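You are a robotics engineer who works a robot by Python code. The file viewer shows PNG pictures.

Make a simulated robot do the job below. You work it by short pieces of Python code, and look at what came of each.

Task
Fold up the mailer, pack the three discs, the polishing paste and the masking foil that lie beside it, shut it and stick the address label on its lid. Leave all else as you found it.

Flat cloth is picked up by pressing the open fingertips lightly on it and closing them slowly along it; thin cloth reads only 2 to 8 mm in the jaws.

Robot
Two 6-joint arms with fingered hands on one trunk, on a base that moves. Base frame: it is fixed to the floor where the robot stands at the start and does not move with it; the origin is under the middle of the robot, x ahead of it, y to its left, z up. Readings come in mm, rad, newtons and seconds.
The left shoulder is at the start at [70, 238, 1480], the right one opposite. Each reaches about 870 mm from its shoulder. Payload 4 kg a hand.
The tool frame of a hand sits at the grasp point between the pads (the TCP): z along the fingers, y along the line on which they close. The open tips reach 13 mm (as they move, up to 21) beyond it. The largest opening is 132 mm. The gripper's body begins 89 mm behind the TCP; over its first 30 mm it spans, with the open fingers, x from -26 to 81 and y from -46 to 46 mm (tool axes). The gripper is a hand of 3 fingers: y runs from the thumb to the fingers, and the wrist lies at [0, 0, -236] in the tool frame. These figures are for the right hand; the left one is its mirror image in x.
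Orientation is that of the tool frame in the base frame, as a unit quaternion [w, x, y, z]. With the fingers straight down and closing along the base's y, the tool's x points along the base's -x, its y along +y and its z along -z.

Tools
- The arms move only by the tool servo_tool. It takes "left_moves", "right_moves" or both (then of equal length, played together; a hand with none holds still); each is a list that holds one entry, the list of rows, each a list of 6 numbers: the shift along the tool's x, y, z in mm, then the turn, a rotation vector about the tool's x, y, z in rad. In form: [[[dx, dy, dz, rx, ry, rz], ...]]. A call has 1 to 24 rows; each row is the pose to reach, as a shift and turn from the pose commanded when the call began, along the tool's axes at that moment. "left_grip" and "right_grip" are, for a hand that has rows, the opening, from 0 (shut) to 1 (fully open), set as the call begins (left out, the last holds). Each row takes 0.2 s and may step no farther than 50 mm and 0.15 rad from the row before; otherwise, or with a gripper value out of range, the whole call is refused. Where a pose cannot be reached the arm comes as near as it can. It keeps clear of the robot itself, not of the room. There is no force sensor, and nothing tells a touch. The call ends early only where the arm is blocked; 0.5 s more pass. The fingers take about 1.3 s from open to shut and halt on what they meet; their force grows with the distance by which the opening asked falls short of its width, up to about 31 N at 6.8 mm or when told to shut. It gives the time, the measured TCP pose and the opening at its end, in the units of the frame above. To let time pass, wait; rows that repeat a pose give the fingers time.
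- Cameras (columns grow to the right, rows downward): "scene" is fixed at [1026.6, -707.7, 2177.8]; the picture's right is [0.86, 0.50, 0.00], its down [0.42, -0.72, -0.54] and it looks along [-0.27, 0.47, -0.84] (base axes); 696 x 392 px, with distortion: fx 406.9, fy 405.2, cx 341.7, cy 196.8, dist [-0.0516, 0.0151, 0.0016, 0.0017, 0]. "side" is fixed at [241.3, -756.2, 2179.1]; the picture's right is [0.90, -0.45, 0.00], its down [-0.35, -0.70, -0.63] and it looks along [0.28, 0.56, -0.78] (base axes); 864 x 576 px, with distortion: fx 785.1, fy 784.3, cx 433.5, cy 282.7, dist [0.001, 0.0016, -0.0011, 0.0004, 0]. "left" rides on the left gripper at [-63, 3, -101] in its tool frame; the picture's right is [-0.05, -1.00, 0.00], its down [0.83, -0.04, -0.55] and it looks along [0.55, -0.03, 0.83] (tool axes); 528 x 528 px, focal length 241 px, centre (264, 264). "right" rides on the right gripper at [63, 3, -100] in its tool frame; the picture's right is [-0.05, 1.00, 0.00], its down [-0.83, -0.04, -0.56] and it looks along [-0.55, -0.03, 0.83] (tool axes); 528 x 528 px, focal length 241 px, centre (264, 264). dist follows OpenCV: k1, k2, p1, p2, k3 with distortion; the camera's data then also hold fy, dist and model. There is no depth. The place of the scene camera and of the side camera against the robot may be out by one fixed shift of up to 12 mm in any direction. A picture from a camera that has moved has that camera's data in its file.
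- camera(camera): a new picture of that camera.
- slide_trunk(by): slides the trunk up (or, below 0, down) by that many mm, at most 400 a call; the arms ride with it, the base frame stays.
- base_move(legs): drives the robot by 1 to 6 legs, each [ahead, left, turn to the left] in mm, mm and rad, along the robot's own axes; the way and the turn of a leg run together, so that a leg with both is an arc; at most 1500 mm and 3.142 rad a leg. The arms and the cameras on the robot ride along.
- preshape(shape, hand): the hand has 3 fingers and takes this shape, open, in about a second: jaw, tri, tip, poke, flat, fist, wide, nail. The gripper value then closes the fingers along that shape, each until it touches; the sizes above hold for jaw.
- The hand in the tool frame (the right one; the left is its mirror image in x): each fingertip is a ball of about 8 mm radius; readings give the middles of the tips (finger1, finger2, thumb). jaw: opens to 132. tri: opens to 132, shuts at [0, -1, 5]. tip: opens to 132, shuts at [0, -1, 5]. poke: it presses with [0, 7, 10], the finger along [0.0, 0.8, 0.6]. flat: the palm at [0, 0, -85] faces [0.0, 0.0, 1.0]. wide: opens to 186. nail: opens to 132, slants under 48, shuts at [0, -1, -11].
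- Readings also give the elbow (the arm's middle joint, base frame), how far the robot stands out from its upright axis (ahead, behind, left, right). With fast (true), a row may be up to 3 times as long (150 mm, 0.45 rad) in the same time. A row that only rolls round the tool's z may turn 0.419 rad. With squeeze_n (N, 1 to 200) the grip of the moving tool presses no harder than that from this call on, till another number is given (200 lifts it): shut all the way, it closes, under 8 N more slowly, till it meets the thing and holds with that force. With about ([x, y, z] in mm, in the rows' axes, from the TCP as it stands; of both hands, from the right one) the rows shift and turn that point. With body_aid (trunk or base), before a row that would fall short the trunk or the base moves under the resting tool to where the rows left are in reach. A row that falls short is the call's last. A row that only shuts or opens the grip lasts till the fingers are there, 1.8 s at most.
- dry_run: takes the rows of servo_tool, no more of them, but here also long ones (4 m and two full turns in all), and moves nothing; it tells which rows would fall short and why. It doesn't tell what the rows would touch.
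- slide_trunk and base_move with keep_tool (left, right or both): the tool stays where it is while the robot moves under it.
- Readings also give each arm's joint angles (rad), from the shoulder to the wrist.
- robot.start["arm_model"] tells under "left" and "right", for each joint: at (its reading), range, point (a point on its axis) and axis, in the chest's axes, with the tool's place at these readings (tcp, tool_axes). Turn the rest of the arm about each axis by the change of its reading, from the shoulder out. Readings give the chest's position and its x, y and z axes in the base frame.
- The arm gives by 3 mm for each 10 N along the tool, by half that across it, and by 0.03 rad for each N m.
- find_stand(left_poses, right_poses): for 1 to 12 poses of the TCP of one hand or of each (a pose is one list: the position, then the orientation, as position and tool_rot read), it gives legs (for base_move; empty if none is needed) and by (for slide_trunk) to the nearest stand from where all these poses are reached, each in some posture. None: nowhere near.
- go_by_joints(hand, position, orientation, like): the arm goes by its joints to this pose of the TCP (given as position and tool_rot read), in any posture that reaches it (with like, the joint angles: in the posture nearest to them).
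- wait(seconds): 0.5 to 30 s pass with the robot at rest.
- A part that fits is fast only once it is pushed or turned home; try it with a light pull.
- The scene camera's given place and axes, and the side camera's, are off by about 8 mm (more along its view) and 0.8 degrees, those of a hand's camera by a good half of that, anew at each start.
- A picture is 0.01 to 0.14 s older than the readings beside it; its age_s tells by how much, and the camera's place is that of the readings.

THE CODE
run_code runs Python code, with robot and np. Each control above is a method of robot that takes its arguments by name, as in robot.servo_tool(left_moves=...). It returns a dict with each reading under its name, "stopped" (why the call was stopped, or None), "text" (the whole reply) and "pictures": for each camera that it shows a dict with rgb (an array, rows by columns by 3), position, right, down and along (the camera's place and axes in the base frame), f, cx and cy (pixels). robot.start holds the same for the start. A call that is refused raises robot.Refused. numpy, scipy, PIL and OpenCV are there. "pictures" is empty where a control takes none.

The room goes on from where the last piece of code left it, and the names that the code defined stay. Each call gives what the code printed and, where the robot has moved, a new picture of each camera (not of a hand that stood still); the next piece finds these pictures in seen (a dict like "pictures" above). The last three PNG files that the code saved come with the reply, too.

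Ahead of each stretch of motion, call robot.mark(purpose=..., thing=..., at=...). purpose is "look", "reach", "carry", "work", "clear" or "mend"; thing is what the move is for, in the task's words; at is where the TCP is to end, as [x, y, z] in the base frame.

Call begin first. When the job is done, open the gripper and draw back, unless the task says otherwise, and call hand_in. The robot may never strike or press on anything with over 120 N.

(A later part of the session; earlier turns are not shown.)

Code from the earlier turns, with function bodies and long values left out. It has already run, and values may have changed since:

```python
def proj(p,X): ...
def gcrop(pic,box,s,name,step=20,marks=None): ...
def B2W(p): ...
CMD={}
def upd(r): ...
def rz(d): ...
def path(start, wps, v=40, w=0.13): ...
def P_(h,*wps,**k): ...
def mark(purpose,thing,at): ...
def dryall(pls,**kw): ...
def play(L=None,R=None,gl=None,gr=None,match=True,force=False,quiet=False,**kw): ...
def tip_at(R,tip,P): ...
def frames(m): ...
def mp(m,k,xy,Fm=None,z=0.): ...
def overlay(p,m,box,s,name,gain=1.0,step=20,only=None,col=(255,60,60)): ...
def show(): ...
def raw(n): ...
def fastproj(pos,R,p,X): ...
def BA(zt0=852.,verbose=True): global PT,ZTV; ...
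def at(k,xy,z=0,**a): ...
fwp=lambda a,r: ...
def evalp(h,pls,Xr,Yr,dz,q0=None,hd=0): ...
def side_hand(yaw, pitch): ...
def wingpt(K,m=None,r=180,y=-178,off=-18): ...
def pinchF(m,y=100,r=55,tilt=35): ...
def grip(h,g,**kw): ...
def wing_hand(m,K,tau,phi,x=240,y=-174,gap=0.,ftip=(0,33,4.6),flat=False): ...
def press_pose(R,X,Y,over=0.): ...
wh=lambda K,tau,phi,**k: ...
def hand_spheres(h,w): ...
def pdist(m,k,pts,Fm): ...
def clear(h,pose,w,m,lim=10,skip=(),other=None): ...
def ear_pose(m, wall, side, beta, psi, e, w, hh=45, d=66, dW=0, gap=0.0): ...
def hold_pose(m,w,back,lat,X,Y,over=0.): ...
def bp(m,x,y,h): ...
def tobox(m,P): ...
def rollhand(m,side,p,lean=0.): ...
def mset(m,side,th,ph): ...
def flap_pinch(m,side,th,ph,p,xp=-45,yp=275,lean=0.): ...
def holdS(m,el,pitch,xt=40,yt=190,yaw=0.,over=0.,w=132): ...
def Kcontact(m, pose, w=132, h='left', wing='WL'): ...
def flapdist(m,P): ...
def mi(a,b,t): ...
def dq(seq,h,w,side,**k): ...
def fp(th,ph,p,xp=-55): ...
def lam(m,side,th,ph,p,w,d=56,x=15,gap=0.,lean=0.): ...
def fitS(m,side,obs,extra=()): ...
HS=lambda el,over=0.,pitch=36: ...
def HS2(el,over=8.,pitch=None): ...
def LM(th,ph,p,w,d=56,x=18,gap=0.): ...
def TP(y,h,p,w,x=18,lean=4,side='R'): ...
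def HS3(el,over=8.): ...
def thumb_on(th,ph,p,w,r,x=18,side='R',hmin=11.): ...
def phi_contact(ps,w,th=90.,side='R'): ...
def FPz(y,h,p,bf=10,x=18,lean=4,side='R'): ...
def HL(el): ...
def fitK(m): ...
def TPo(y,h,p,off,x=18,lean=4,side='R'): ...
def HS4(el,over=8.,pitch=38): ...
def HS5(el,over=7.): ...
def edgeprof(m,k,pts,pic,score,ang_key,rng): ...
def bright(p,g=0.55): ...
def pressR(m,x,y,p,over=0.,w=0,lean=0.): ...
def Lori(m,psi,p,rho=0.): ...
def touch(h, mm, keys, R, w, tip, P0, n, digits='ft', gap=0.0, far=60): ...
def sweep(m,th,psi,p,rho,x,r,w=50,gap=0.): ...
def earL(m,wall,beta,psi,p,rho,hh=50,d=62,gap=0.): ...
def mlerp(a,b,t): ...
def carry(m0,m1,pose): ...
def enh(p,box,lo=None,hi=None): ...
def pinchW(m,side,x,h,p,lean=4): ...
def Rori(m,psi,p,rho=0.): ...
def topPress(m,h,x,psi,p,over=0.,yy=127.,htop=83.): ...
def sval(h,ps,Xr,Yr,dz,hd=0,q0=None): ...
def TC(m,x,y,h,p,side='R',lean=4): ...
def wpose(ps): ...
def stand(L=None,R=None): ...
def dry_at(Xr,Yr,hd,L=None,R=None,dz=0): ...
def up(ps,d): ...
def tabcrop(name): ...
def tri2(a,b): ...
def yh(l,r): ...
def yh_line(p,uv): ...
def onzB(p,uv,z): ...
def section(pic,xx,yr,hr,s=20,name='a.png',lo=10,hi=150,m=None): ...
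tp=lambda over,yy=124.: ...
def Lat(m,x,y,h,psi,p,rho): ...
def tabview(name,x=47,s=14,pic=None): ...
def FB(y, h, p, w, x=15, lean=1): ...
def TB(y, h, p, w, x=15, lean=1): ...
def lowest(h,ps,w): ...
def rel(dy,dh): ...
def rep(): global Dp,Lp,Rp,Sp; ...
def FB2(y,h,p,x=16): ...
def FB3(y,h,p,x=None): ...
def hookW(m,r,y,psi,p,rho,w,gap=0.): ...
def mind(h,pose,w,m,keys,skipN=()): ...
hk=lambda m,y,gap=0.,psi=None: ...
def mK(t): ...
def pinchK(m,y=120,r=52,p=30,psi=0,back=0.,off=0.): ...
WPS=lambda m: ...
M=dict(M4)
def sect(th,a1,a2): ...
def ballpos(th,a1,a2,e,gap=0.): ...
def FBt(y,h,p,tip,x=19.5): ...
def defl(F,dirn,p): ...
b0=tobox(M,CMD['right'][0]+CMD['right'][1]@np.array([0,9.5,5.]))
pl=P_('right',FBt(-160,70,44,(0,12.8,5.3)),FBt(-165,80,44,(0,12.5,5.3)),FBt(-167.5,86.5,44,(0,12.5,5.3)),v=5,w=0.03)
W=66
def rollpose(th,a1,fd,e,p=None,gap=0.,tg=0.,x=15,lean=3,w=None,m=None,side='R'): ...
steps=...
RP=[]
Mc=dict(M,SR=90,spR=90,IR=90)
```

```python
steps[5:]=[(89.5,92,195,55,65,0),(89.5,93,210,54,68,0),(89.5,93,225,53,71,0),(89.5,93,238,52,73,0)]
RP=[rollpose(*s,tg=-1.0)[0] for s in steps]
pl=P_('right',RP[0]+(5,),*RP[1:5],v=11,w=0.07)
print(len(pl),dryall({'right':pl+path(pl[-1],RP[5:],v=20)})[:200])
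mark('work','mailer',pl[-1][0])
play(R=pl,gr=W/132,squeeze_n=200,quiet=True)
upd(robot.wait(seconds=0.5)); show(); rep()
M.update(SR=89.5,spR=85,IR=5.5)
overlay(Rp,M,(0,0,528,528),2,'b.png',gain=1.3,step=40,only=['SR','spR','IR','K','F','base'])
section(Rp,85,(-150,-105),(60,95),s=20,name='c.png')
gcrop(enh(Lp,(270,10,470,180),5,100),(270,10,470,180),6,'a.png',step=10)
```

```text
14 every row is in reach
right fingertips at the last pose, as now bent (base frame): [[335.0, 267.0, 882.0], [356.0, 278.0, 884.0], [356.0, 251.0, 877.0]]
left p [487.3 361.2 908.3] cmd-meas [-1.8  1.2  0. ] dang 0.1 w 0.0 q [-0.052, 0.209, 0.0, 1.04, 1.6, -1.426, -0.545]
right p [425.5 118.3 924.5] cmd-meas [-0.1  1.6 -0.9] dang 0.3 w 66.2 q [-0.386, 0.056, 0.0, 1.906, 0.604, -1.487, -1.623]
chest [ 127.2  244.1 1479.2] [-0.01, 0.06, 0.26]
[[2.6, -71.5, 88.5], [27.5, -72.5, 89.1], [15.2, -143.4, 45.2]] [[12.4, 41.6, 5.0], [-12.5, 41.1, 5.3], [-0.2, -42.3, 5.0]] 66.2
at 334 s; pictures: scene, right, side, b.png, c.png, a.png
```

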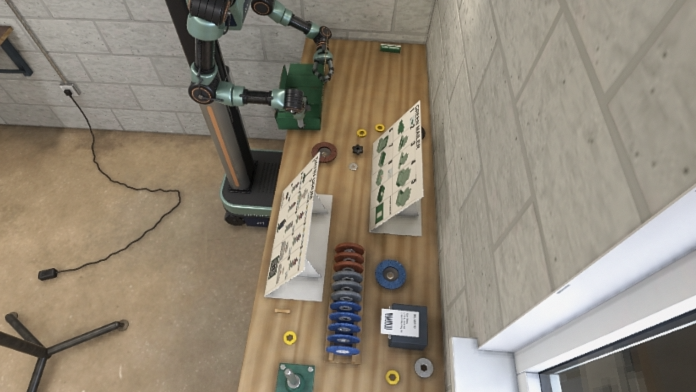

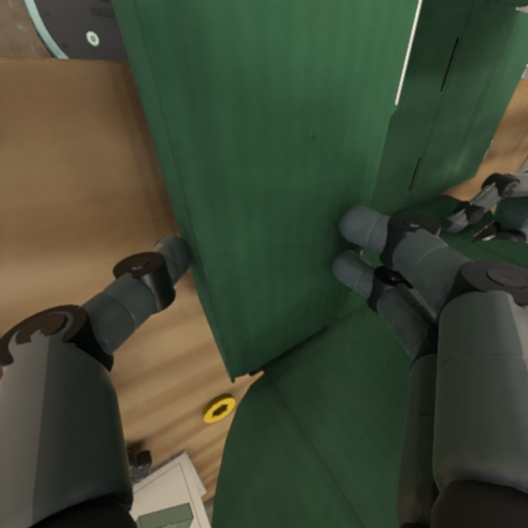

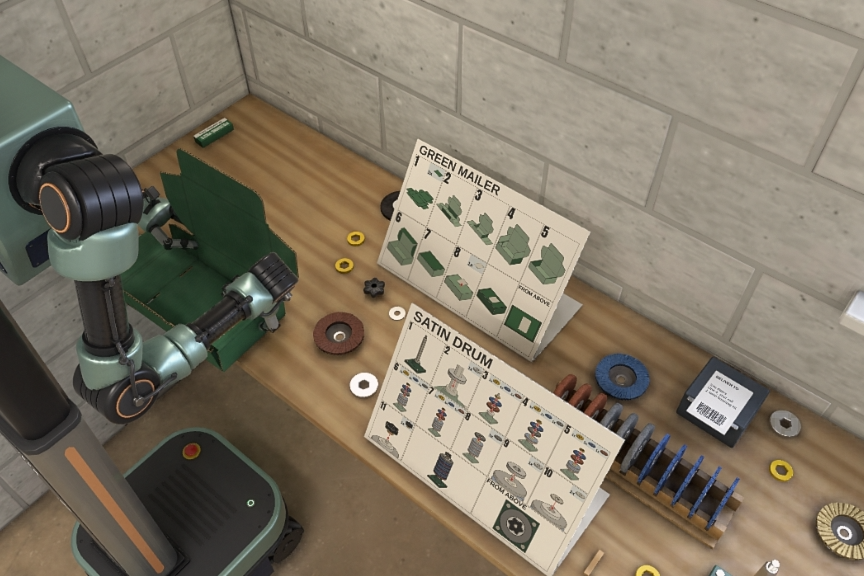

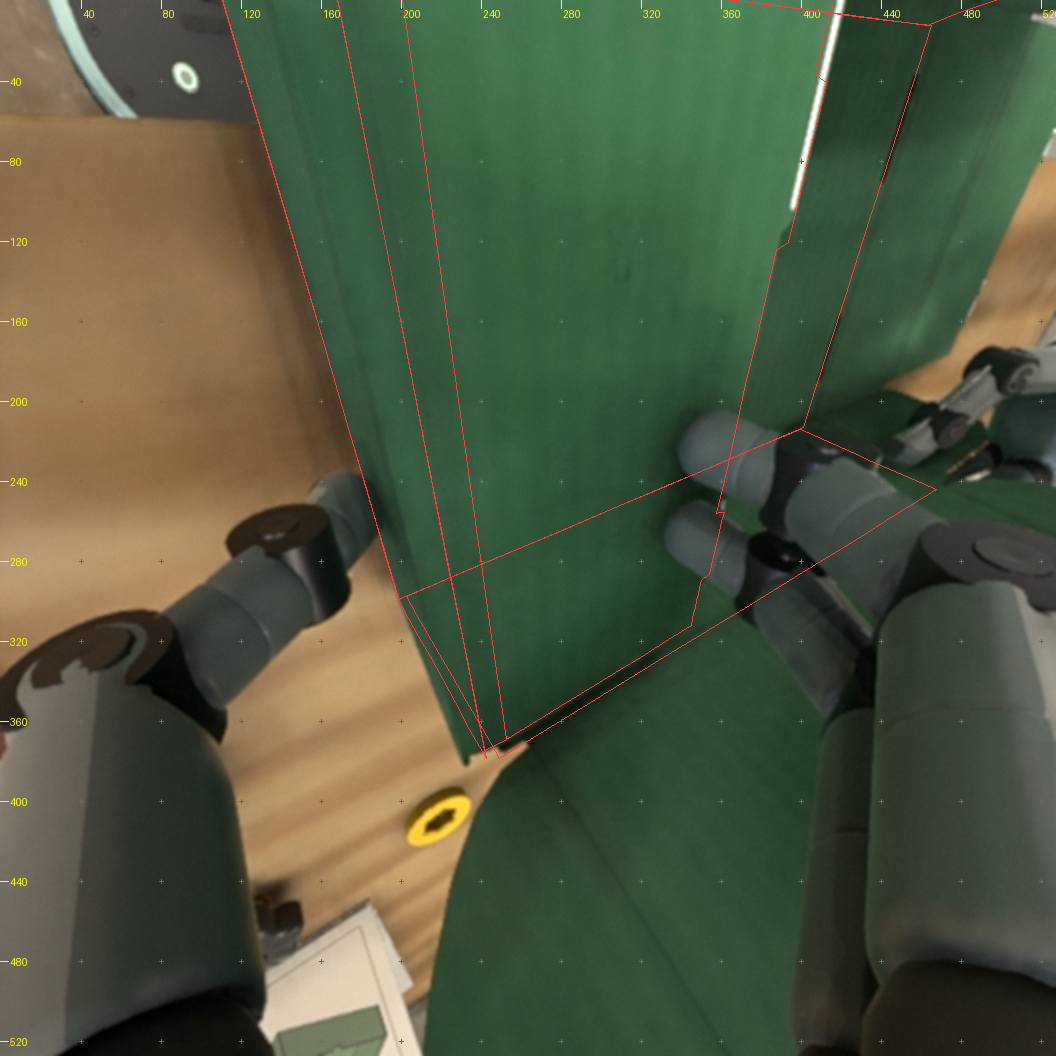

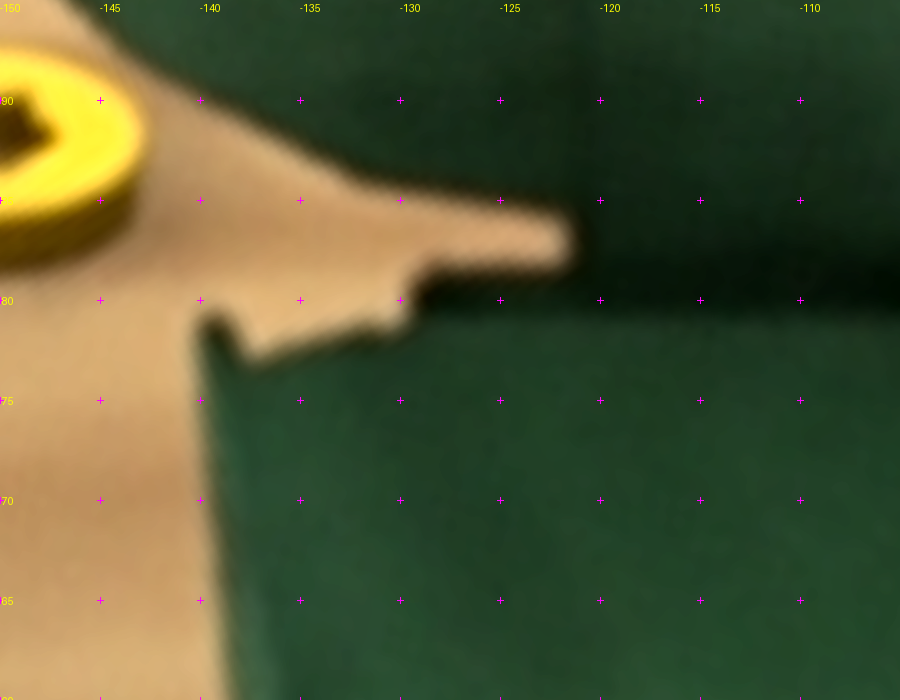

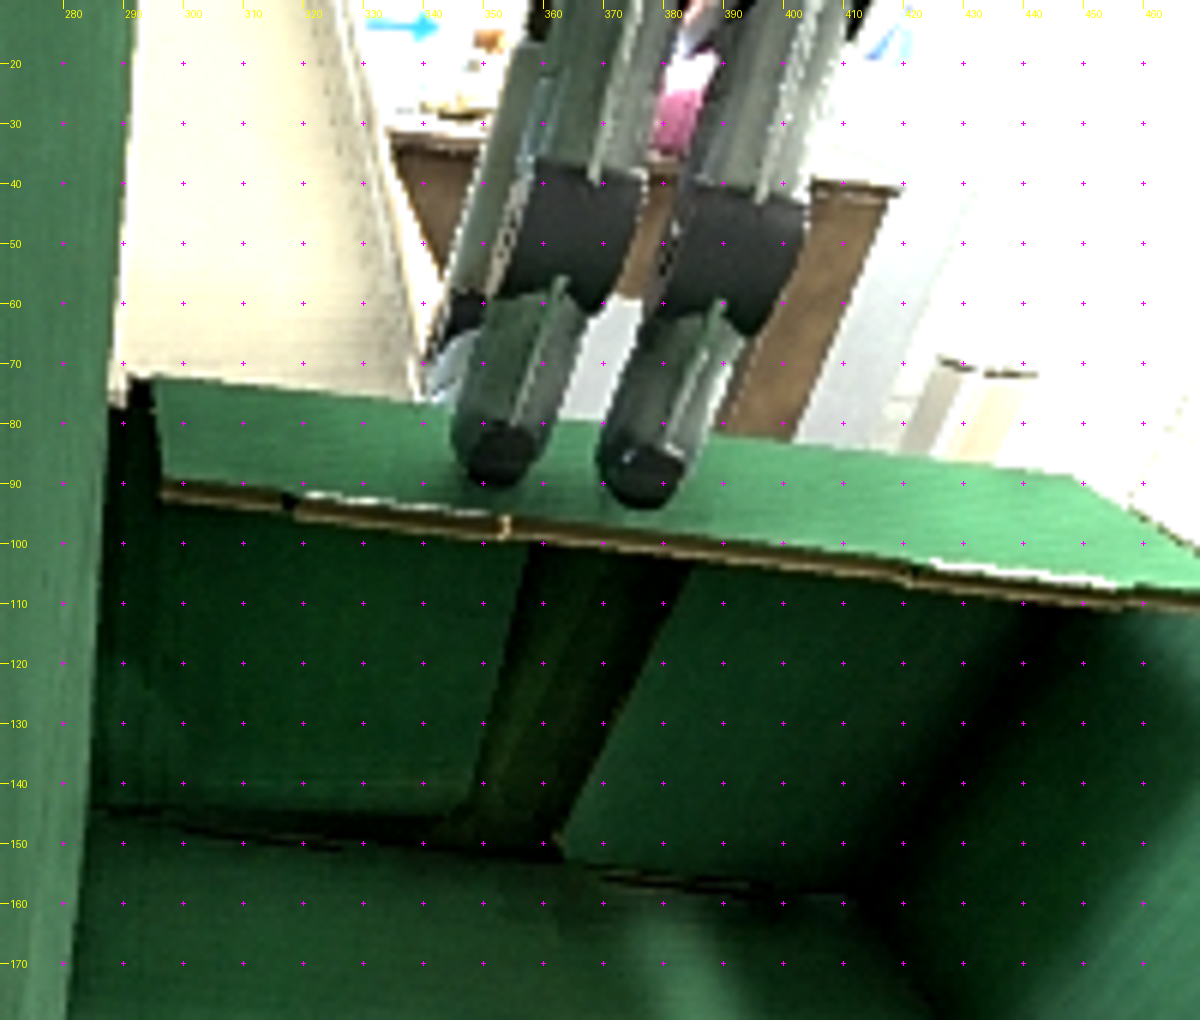

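```python
print('K ear',proj(Lp,B2W(mp(dict(M,K=87.5,eKR=90),'eKR',(95,-214))))[0],proj(Lp,B2W(mp(M,'base',(-33.5,-126.5))))[0],proj(Lp,B2W(mp(M,'F',(-165.5,-129.3))))[0])
for F_ in (82,84,86):
    print(F_,[(b,np.round(proj(Lp,B2W(mp(dict(M,F=F_,eFR=b),'eFR',(-93,-213))))[0],1).tolist(),np.round(proj(Lp,B2W(mp(dict(M,F=F_,eFR=b),'eFR',(-140,-214))))[0],1).tolist()) for b in (90,100,110)])
gcrop(enh(Lp,(330,90,440,170),2,45),(330,90,440,170),11,'a.png',step=10)
```

```text
K ear [344.2 142.2] [369.8 154. ] [455.4  91.5]
82 [(90, [353.5, 138.4], [372.2, 97.0]), (100, [356.2, 143.2], [375.9, 101.1]), (110, [360.8, 148.8], [381.9, 105.9])]
84 [(90, [352.4, 140.6], [369.5, 99.5]), (100, [355.0, 145.5], [373.0, 103.6]), (110, [359.6, 150.9], [379.0, 108.4])]
86 [(90, [351.3, 142.9], [366.8, 102.1]), (100, [353.9, 147.7], [370.3, 106.2]), (110, [358.5, 153.1], [376.1, 110.9])]
at 334 s; pictures: a.png
```

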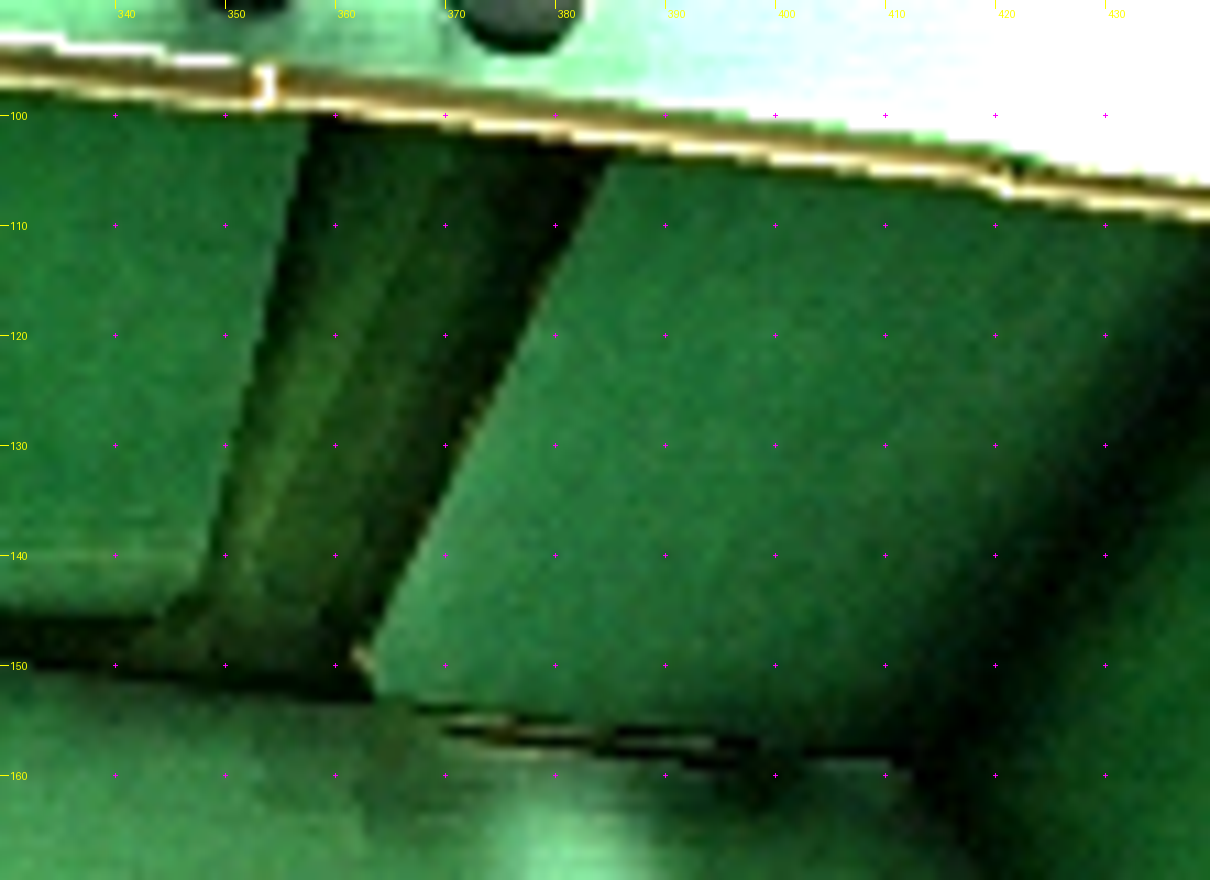

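```python
p_,R_=CMD['right']
tb=p_+R_@np.array([0,-41.5,5.]); ey=rz(M['rz'])@np.array([0,1,0.])
R2=rollhand(M,'R',55.5,3)
pl=P_('right',(tip_at(R2,(0,-41.5,5),tb+ey*3.0+np.array([0,0,1.5])),R2),v=2.5,w=0.03)
play(R=pl,quiet=True)
upd(robot.wait(seconds=0.5)); show(); rep()
section(Rp,85,(-150,-105),(60,95),s=20,name='c.png')
gcrop(enh(Lp,(270,50,470,180),3,80),(270,50,470,180),6,'a.png',step=10)
```

```text
left p [487.5 361.3 908.5] cmd-meas [-2.   1.2 -0.2] dang 0.1 w 0.0 q [-0.054, 0.209, 0.0, 1.042, 1.602, -1.426, -0.545]
right p [426.4 120.3 925.9] cmd-meas [-1.1  1.1  1. ] dang 0.4 w 65.9 q [-0.377, 0.087, 0.0, 1.885, 0.684, -1.478, -1.621]
chest [ 127.4  244.  1479.2] [-0.01, 0.06, 0.26]
[[4.1, -71.7, 91.7], [28.7, -71.4, 92.3], [15.8, -141.0, 45.9]] [[12.1, 40.4, 4.4], [-12.5, 41.1, 5.3], [-0.1, -42.6, 3.8]] 65.9
at 335 s; pictures: scene, side, c.png, a.png
```

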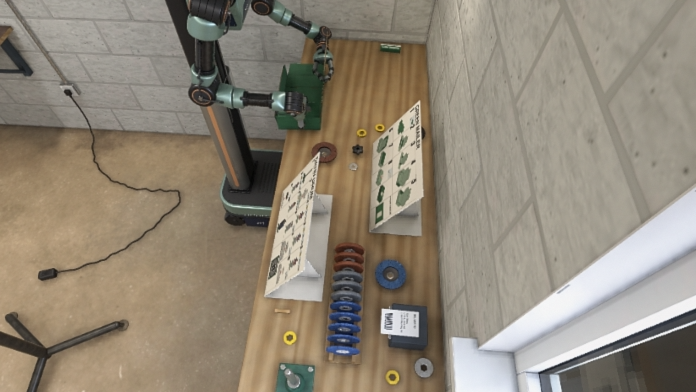

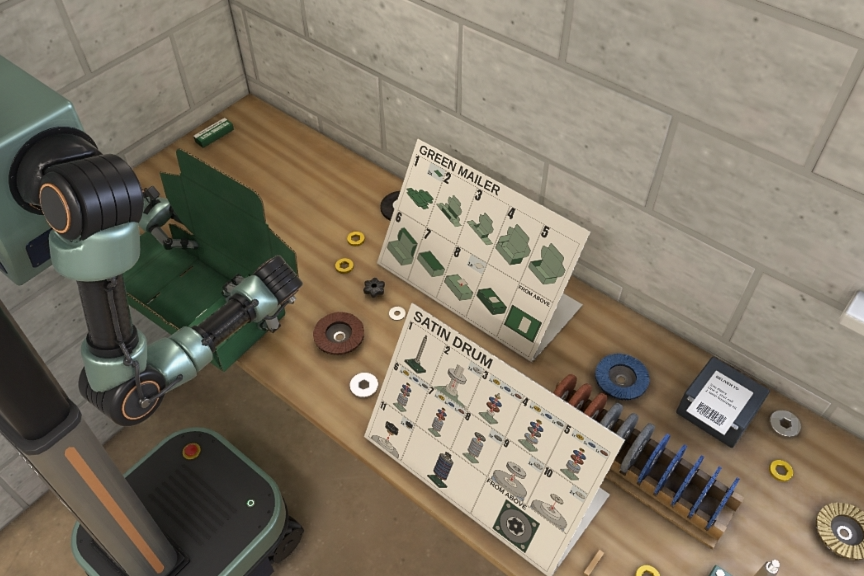

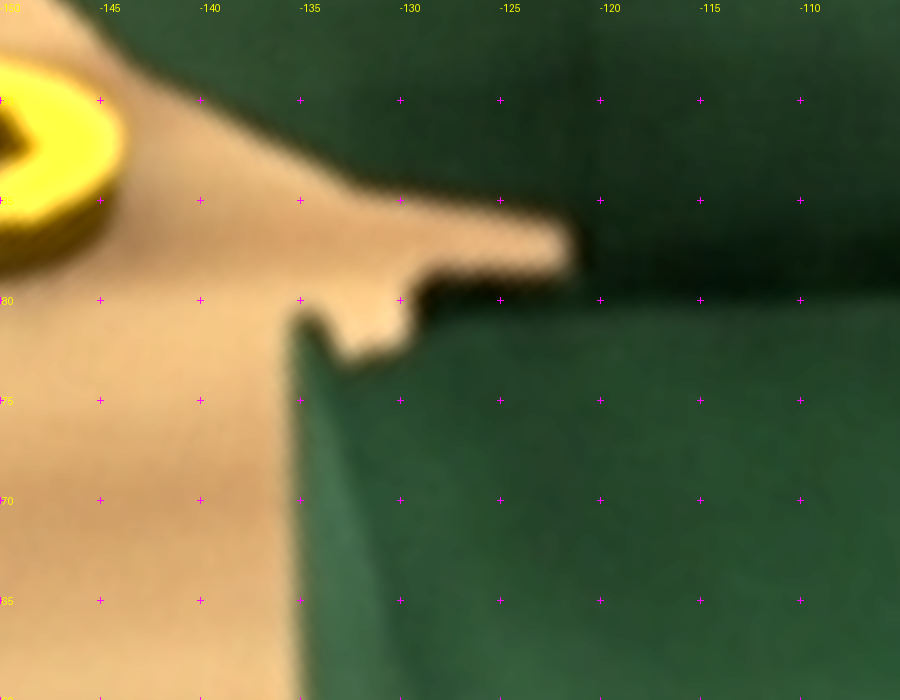

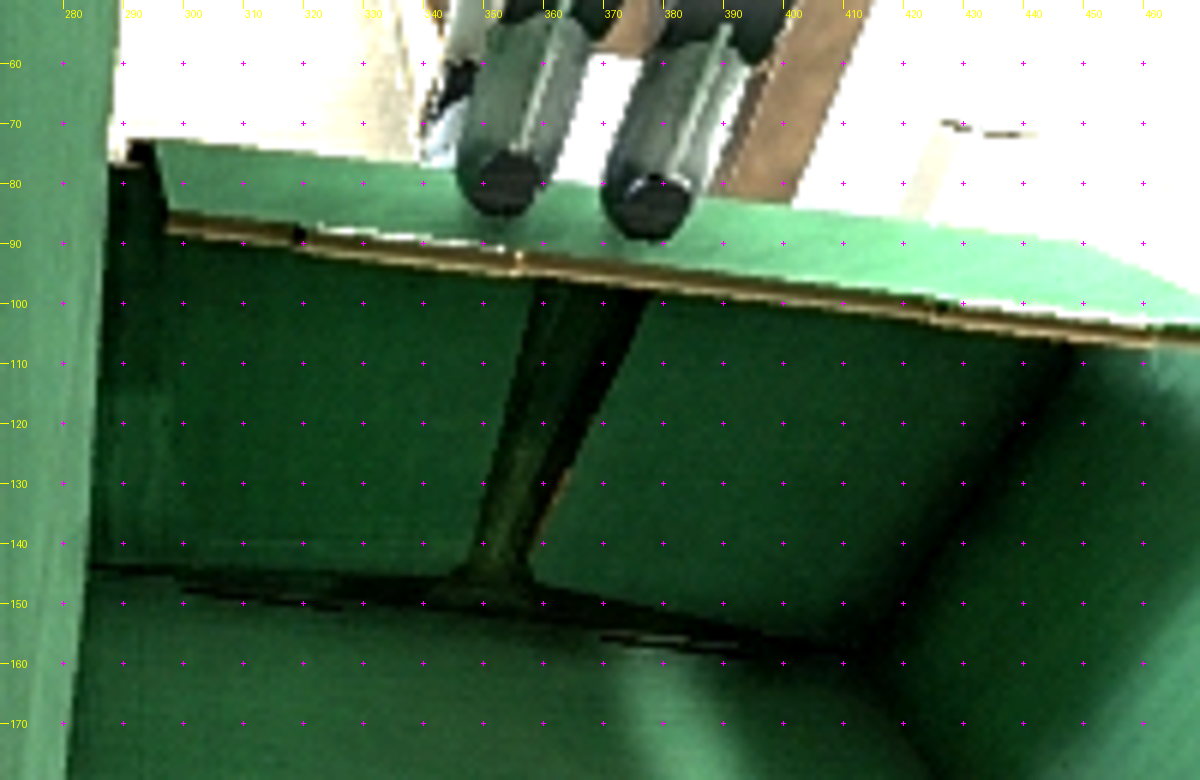

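```python
M.update(SR=90,F=85,K=87.5,eFR=92,eKR=90)
st2=[(90,90,186,54,58,0),(90,92,197,54,63.5,0),(90,93,210,53.5,68,0),(90,93,225,53,71,0),(90,93,238,52,73,0)]
RP=[rollpose(*s)[0] for s in st2]
print([rollpose(*s)[2] for s in st2])
pl=P_('right',*RP,v=10,w=0.07)
mark('work','mailer',pl[-1][0])
play(R=pl,quiet=True)
upd(robot.wait(seconds=0.5)); show(); rep()
M.update(spR=93,IR=55)
overlay(Rp,M,(0,0,528,528),2,'b.png',gain=1.5,step=40,only=['SR','spR','IR','K','F','base'])
section(Rp,85,(-150,-105),(60,95),s=20,name='c.png')
overlay(Lp,M,(270,50,470,180),6,'a.png',gain=2.2,step=10,only=['IR','F','base'])
```

```text
[([-70.8, 81.6], 58, [-141.2, 37.6]), ([-71.2, 70.8], 63.5, [-145.4, 33.8]), ([-74.6, 58.9], 68, [-151.5, 27.8]), ([-81.5, 46.7], 71, [-160.0, 19.7]), ([-90.1, 38.4], 73, [-169.5, 14.2])]
left p [485.8 362.7 907.7] cmd-meas [-0.3 -0.2  0.6] dang 0.2 w 0.0 q [-0.054, 0.208, 0.0, 1.04, 1.6, -1.426, -0.546]
right p [428.   97.6 882.7] cmd-meas [-1.4 -0.6  1.3] dang 0.2 w 65.7 q [-0.38, -0.072, 0.0, 1.85, 0.237, -1.442, -1.665]
chest [ 127.4  244.3 1479.2] [-0.02, 0.06, 0.26]
[[4.7, -89.7, 36.3], [29.0, -90.1, 37.5], [15.8, -169.5, 12.3]] [[11.8, 41.1, 5.3], [-12.5, 41.1, 5.3], [0.6, -42.2, 5.3]] 65.7
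at 338 s; pictures: scene, right, side, b.png, c.png, a.png
```

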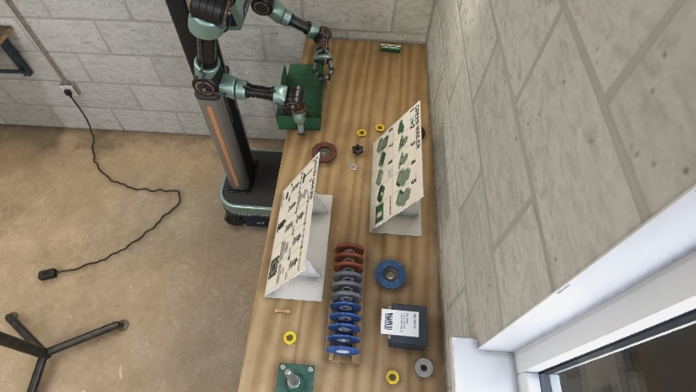

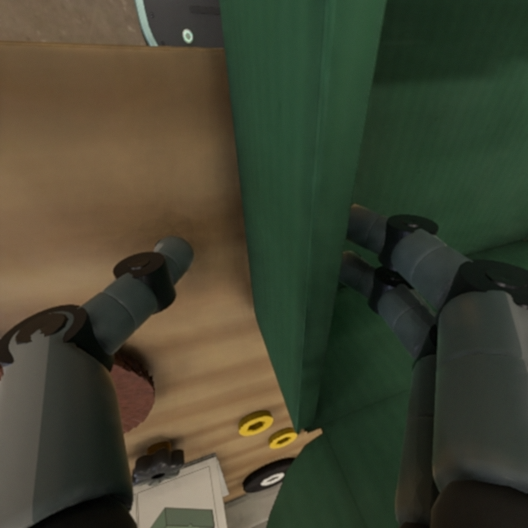

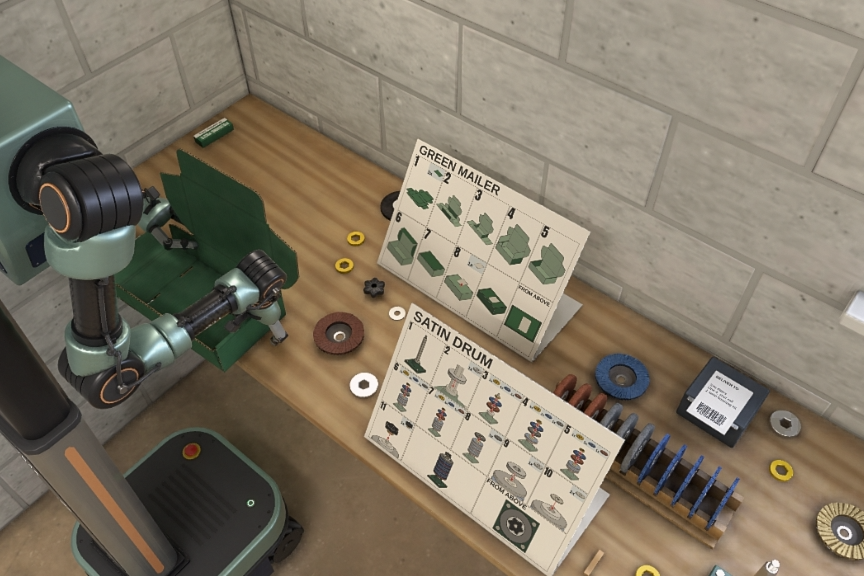

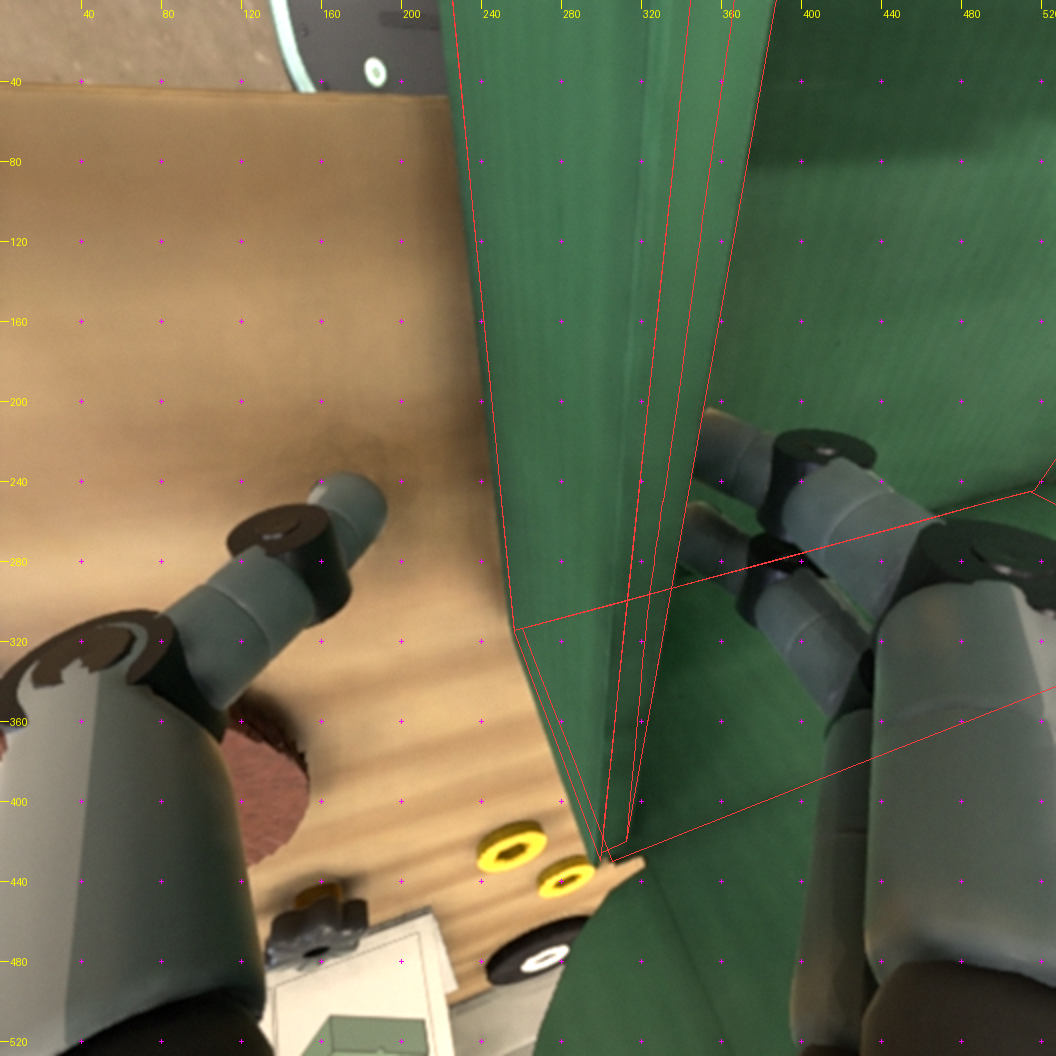

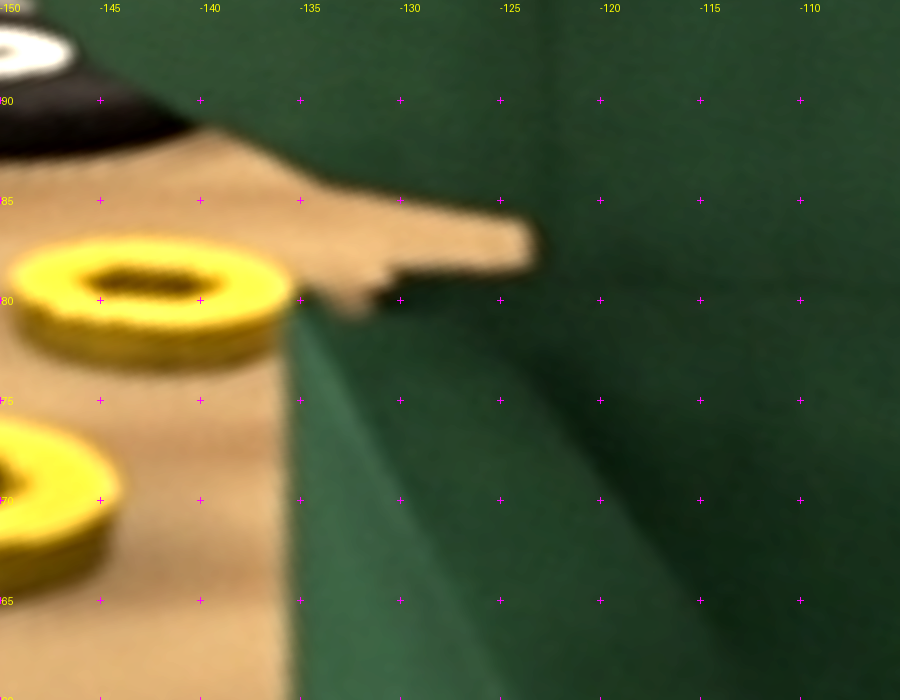

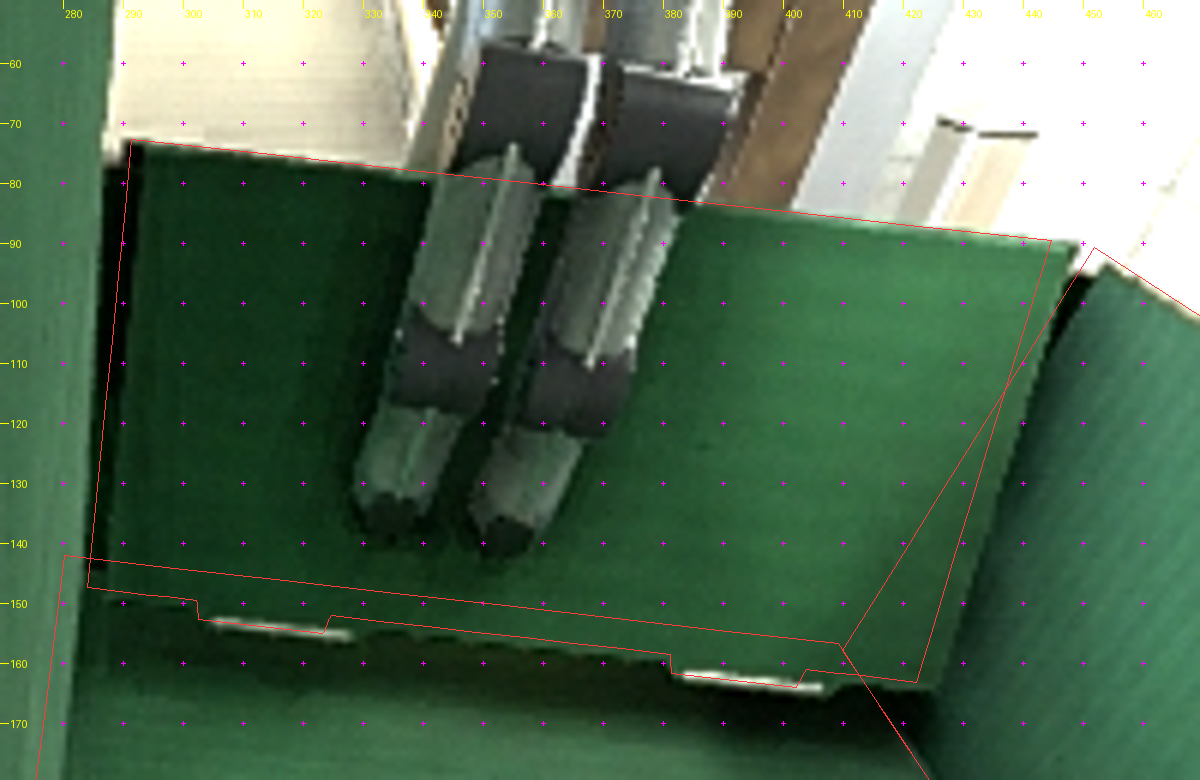

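```python
R_=rollhand(M,'R',73,3)
pl=P_('right',(tip_at(R_,(0,0,5),bp(M,15.5,-123.5,28.5)),R_),v=3.5)
print(np.round(tobox(M,CMD['right'][0]+R_[:,2]*5),1),len(pl))
mark('work','mailer',pl[-1][0])
play(R=pl,gr=0,squeeze_n=12,quiet=True)
upd(robot.wait(seconds=1.0)); show(); rep()
M.update(spR=90,IR=90)
section(Rp,85,(-150,-105),(60,95),s=20,name='c.png')
overlay(Lp,M,(270,50,470,180),6,'a.png',gain=2.2,step=10,only=['F','base'])
```

```text
[  15.  -129.8   26.3] 2
left p [485.8 363.  907.6] cmd-meas [-0.3 -0.5  0.7] dang 0.2 w 0.0 q [-0.054, 0.209, 0.0, 1.04, 1.6, -1.426, -0.546]
right p [427.3 103.8 886.4] cmd-meas [-0.5 -0.5 -0.2] dang 0.2 w 42.0 q [-0.382, -0.096, 0.0, 1.857, 0.216, -1.449, -1.67]
chest [ 127.3  244.2 1479.2] [-0.02, 0.06, 0.26]
[[4.6, -83.4, 41.0], [27.9, -84.0, 41.0], [16.1, -140.4, 24.1]] [[11.4, 41.4, 4.4], [-11.9, 40.9, 5.4], [-0.1, -18.0, 4.3]] 42.0
at 340 s; pictures: scene, right, side, c.png, a.png
```

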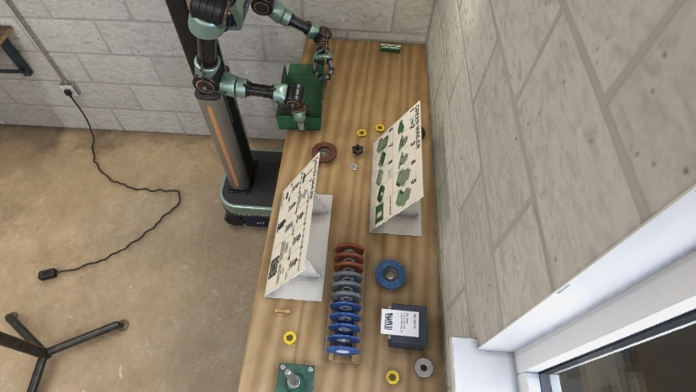

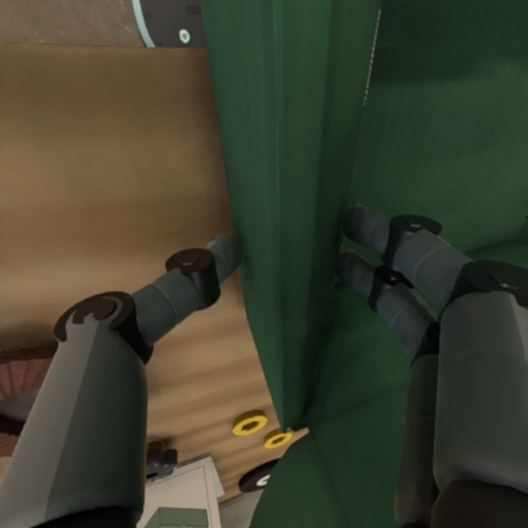

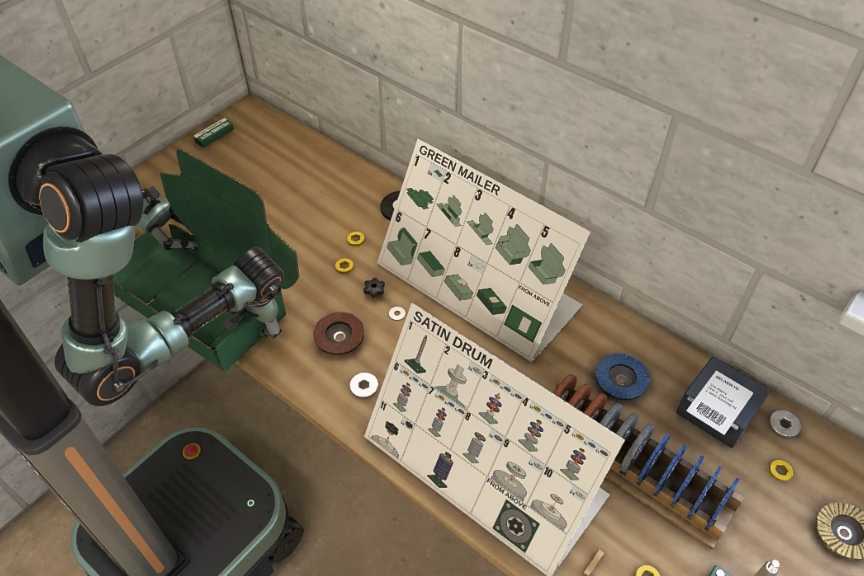

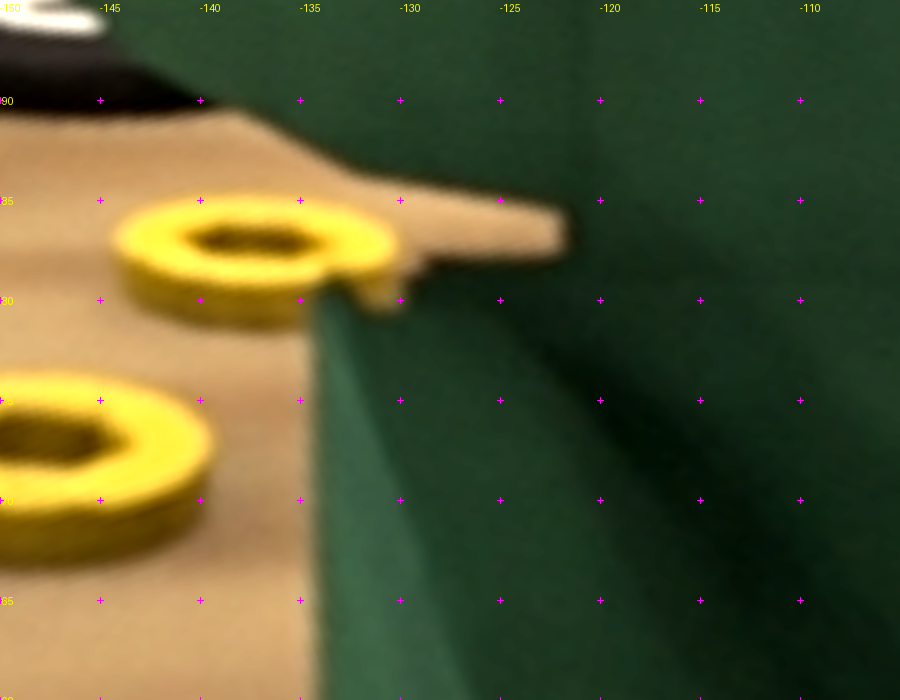

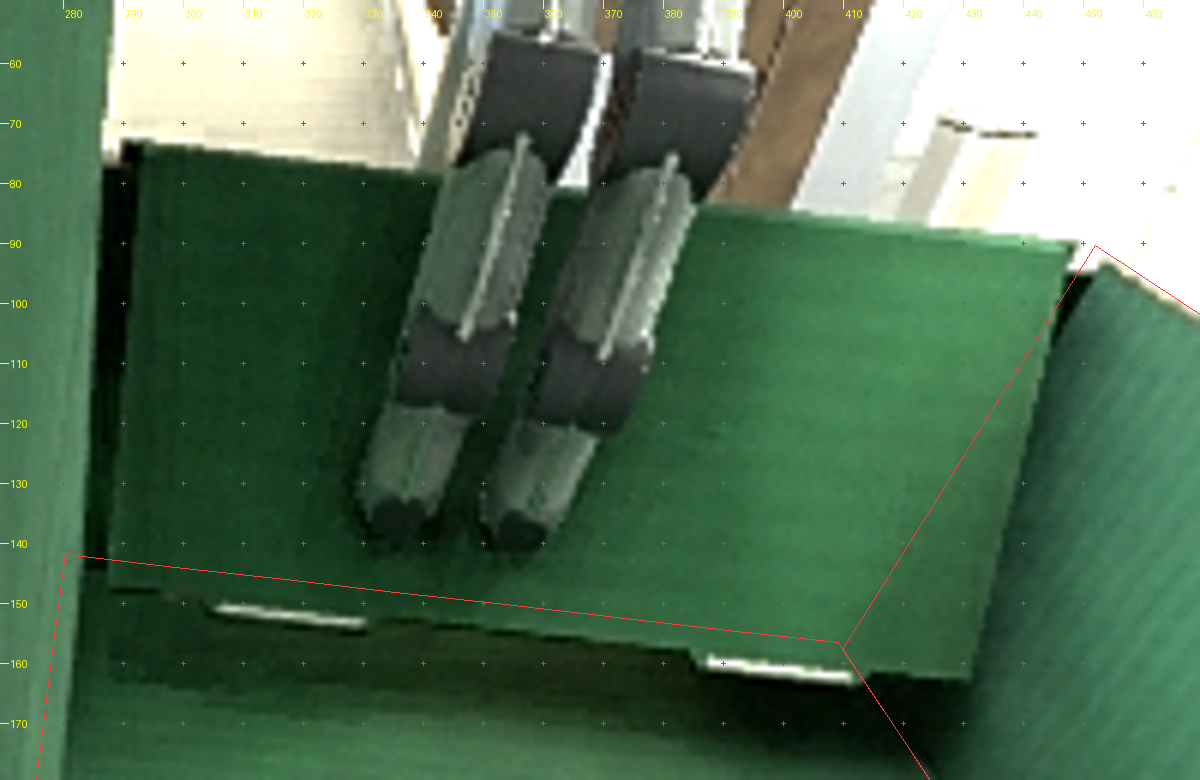

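```python
upd(robot.wait(seconds=1.5)); rep()
```

```text
[[3.2, -96.9, 36.6], [26.5, -99.0, 37.4], [14.1, -135.0, 27.8]] [[11.3, 29.5, 4.0], [-12.0, 27.7, 3.8], [0.3, -9.6, 1.9]] 25.6
at 342 s; pictures: scene, right, left, side
```

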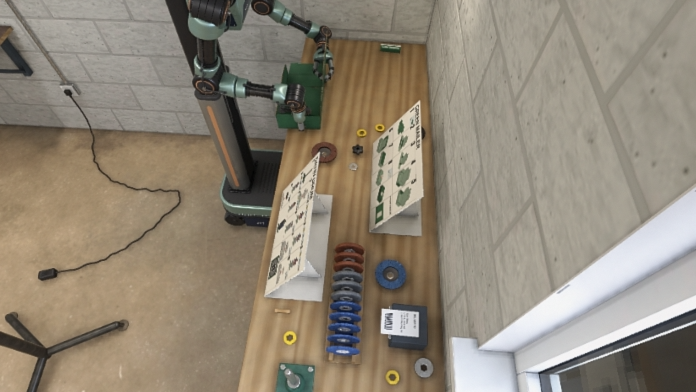

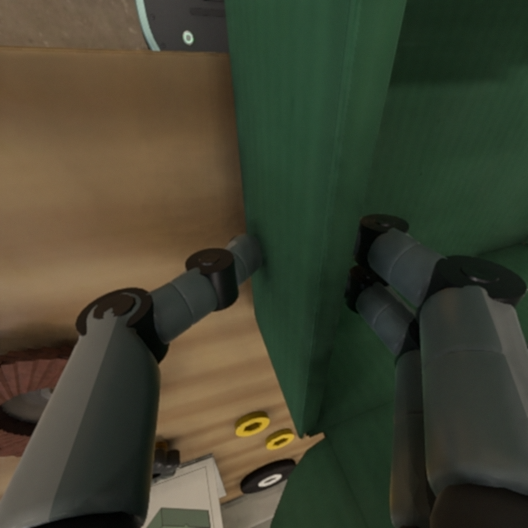

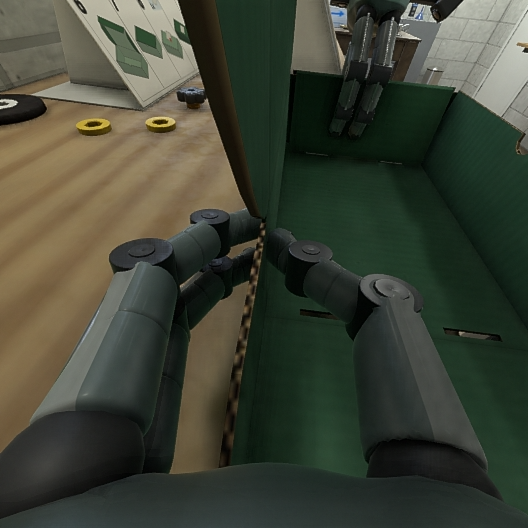

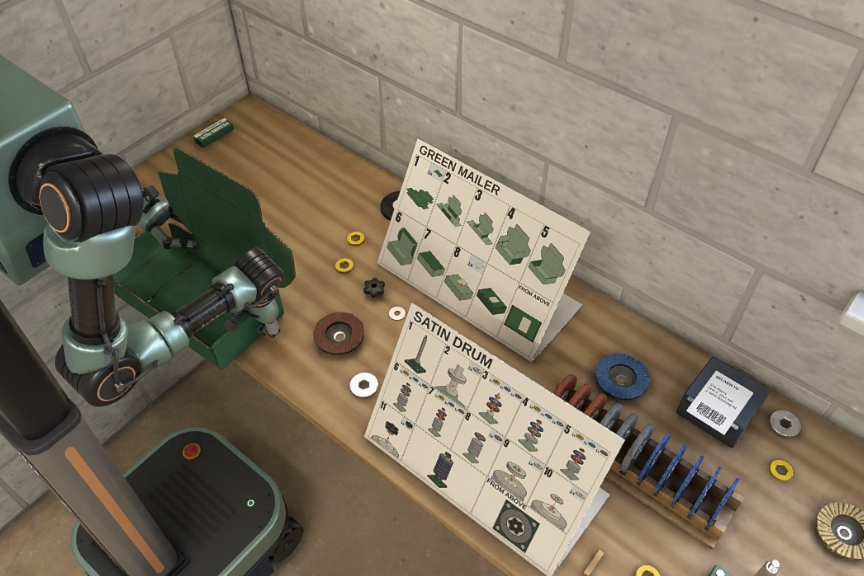

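```python
p_,R_=CMD['right']
pl=P_('right',(p_-ey*8+np.array([0,0,1.0]),R_),v=4)
play(R=pl,quiet=True)
upd(robot.wait(seconds=1.0)); show(); rep()
section(Rp,85,(-150,-105),(60,95),s=20,name='c.png')
overlay(Lp,M,(270,50,470,180),6,'a.png',gain=2.2,step=10,only=['F','base'])
```

```text
left p [487.  362.4 908.2] cmd-meas [-1.5 -0.   0.1] dang 0.2 w 0.0 q [-0.052, 0.209, 0.0, 1.04, 1.602, -1.428, -0.546]
right p [428.   95.1 889.1] cmd-meas [-0.8  0.1 -1.9] dang 0.1 w 22.5 q [-0.38, -0.066, 0.0, 1.864, 0.239, -1.454, -1.66]
chest [ 127.3  244.2 1479.2] [-0.02, 0.06, 0.26]
[[4.3, -102.8, 39.2], [27.8, -102.6, 40.8], [15.5, -138.9, 31.2]] [[12.1, 29.9, 5.4], [-11.5, 30.6, 5.1], [0.7, -7.0, 3.1]] 22.5
at 344 s; pictures: scene, right, side, c.png, a.png
```

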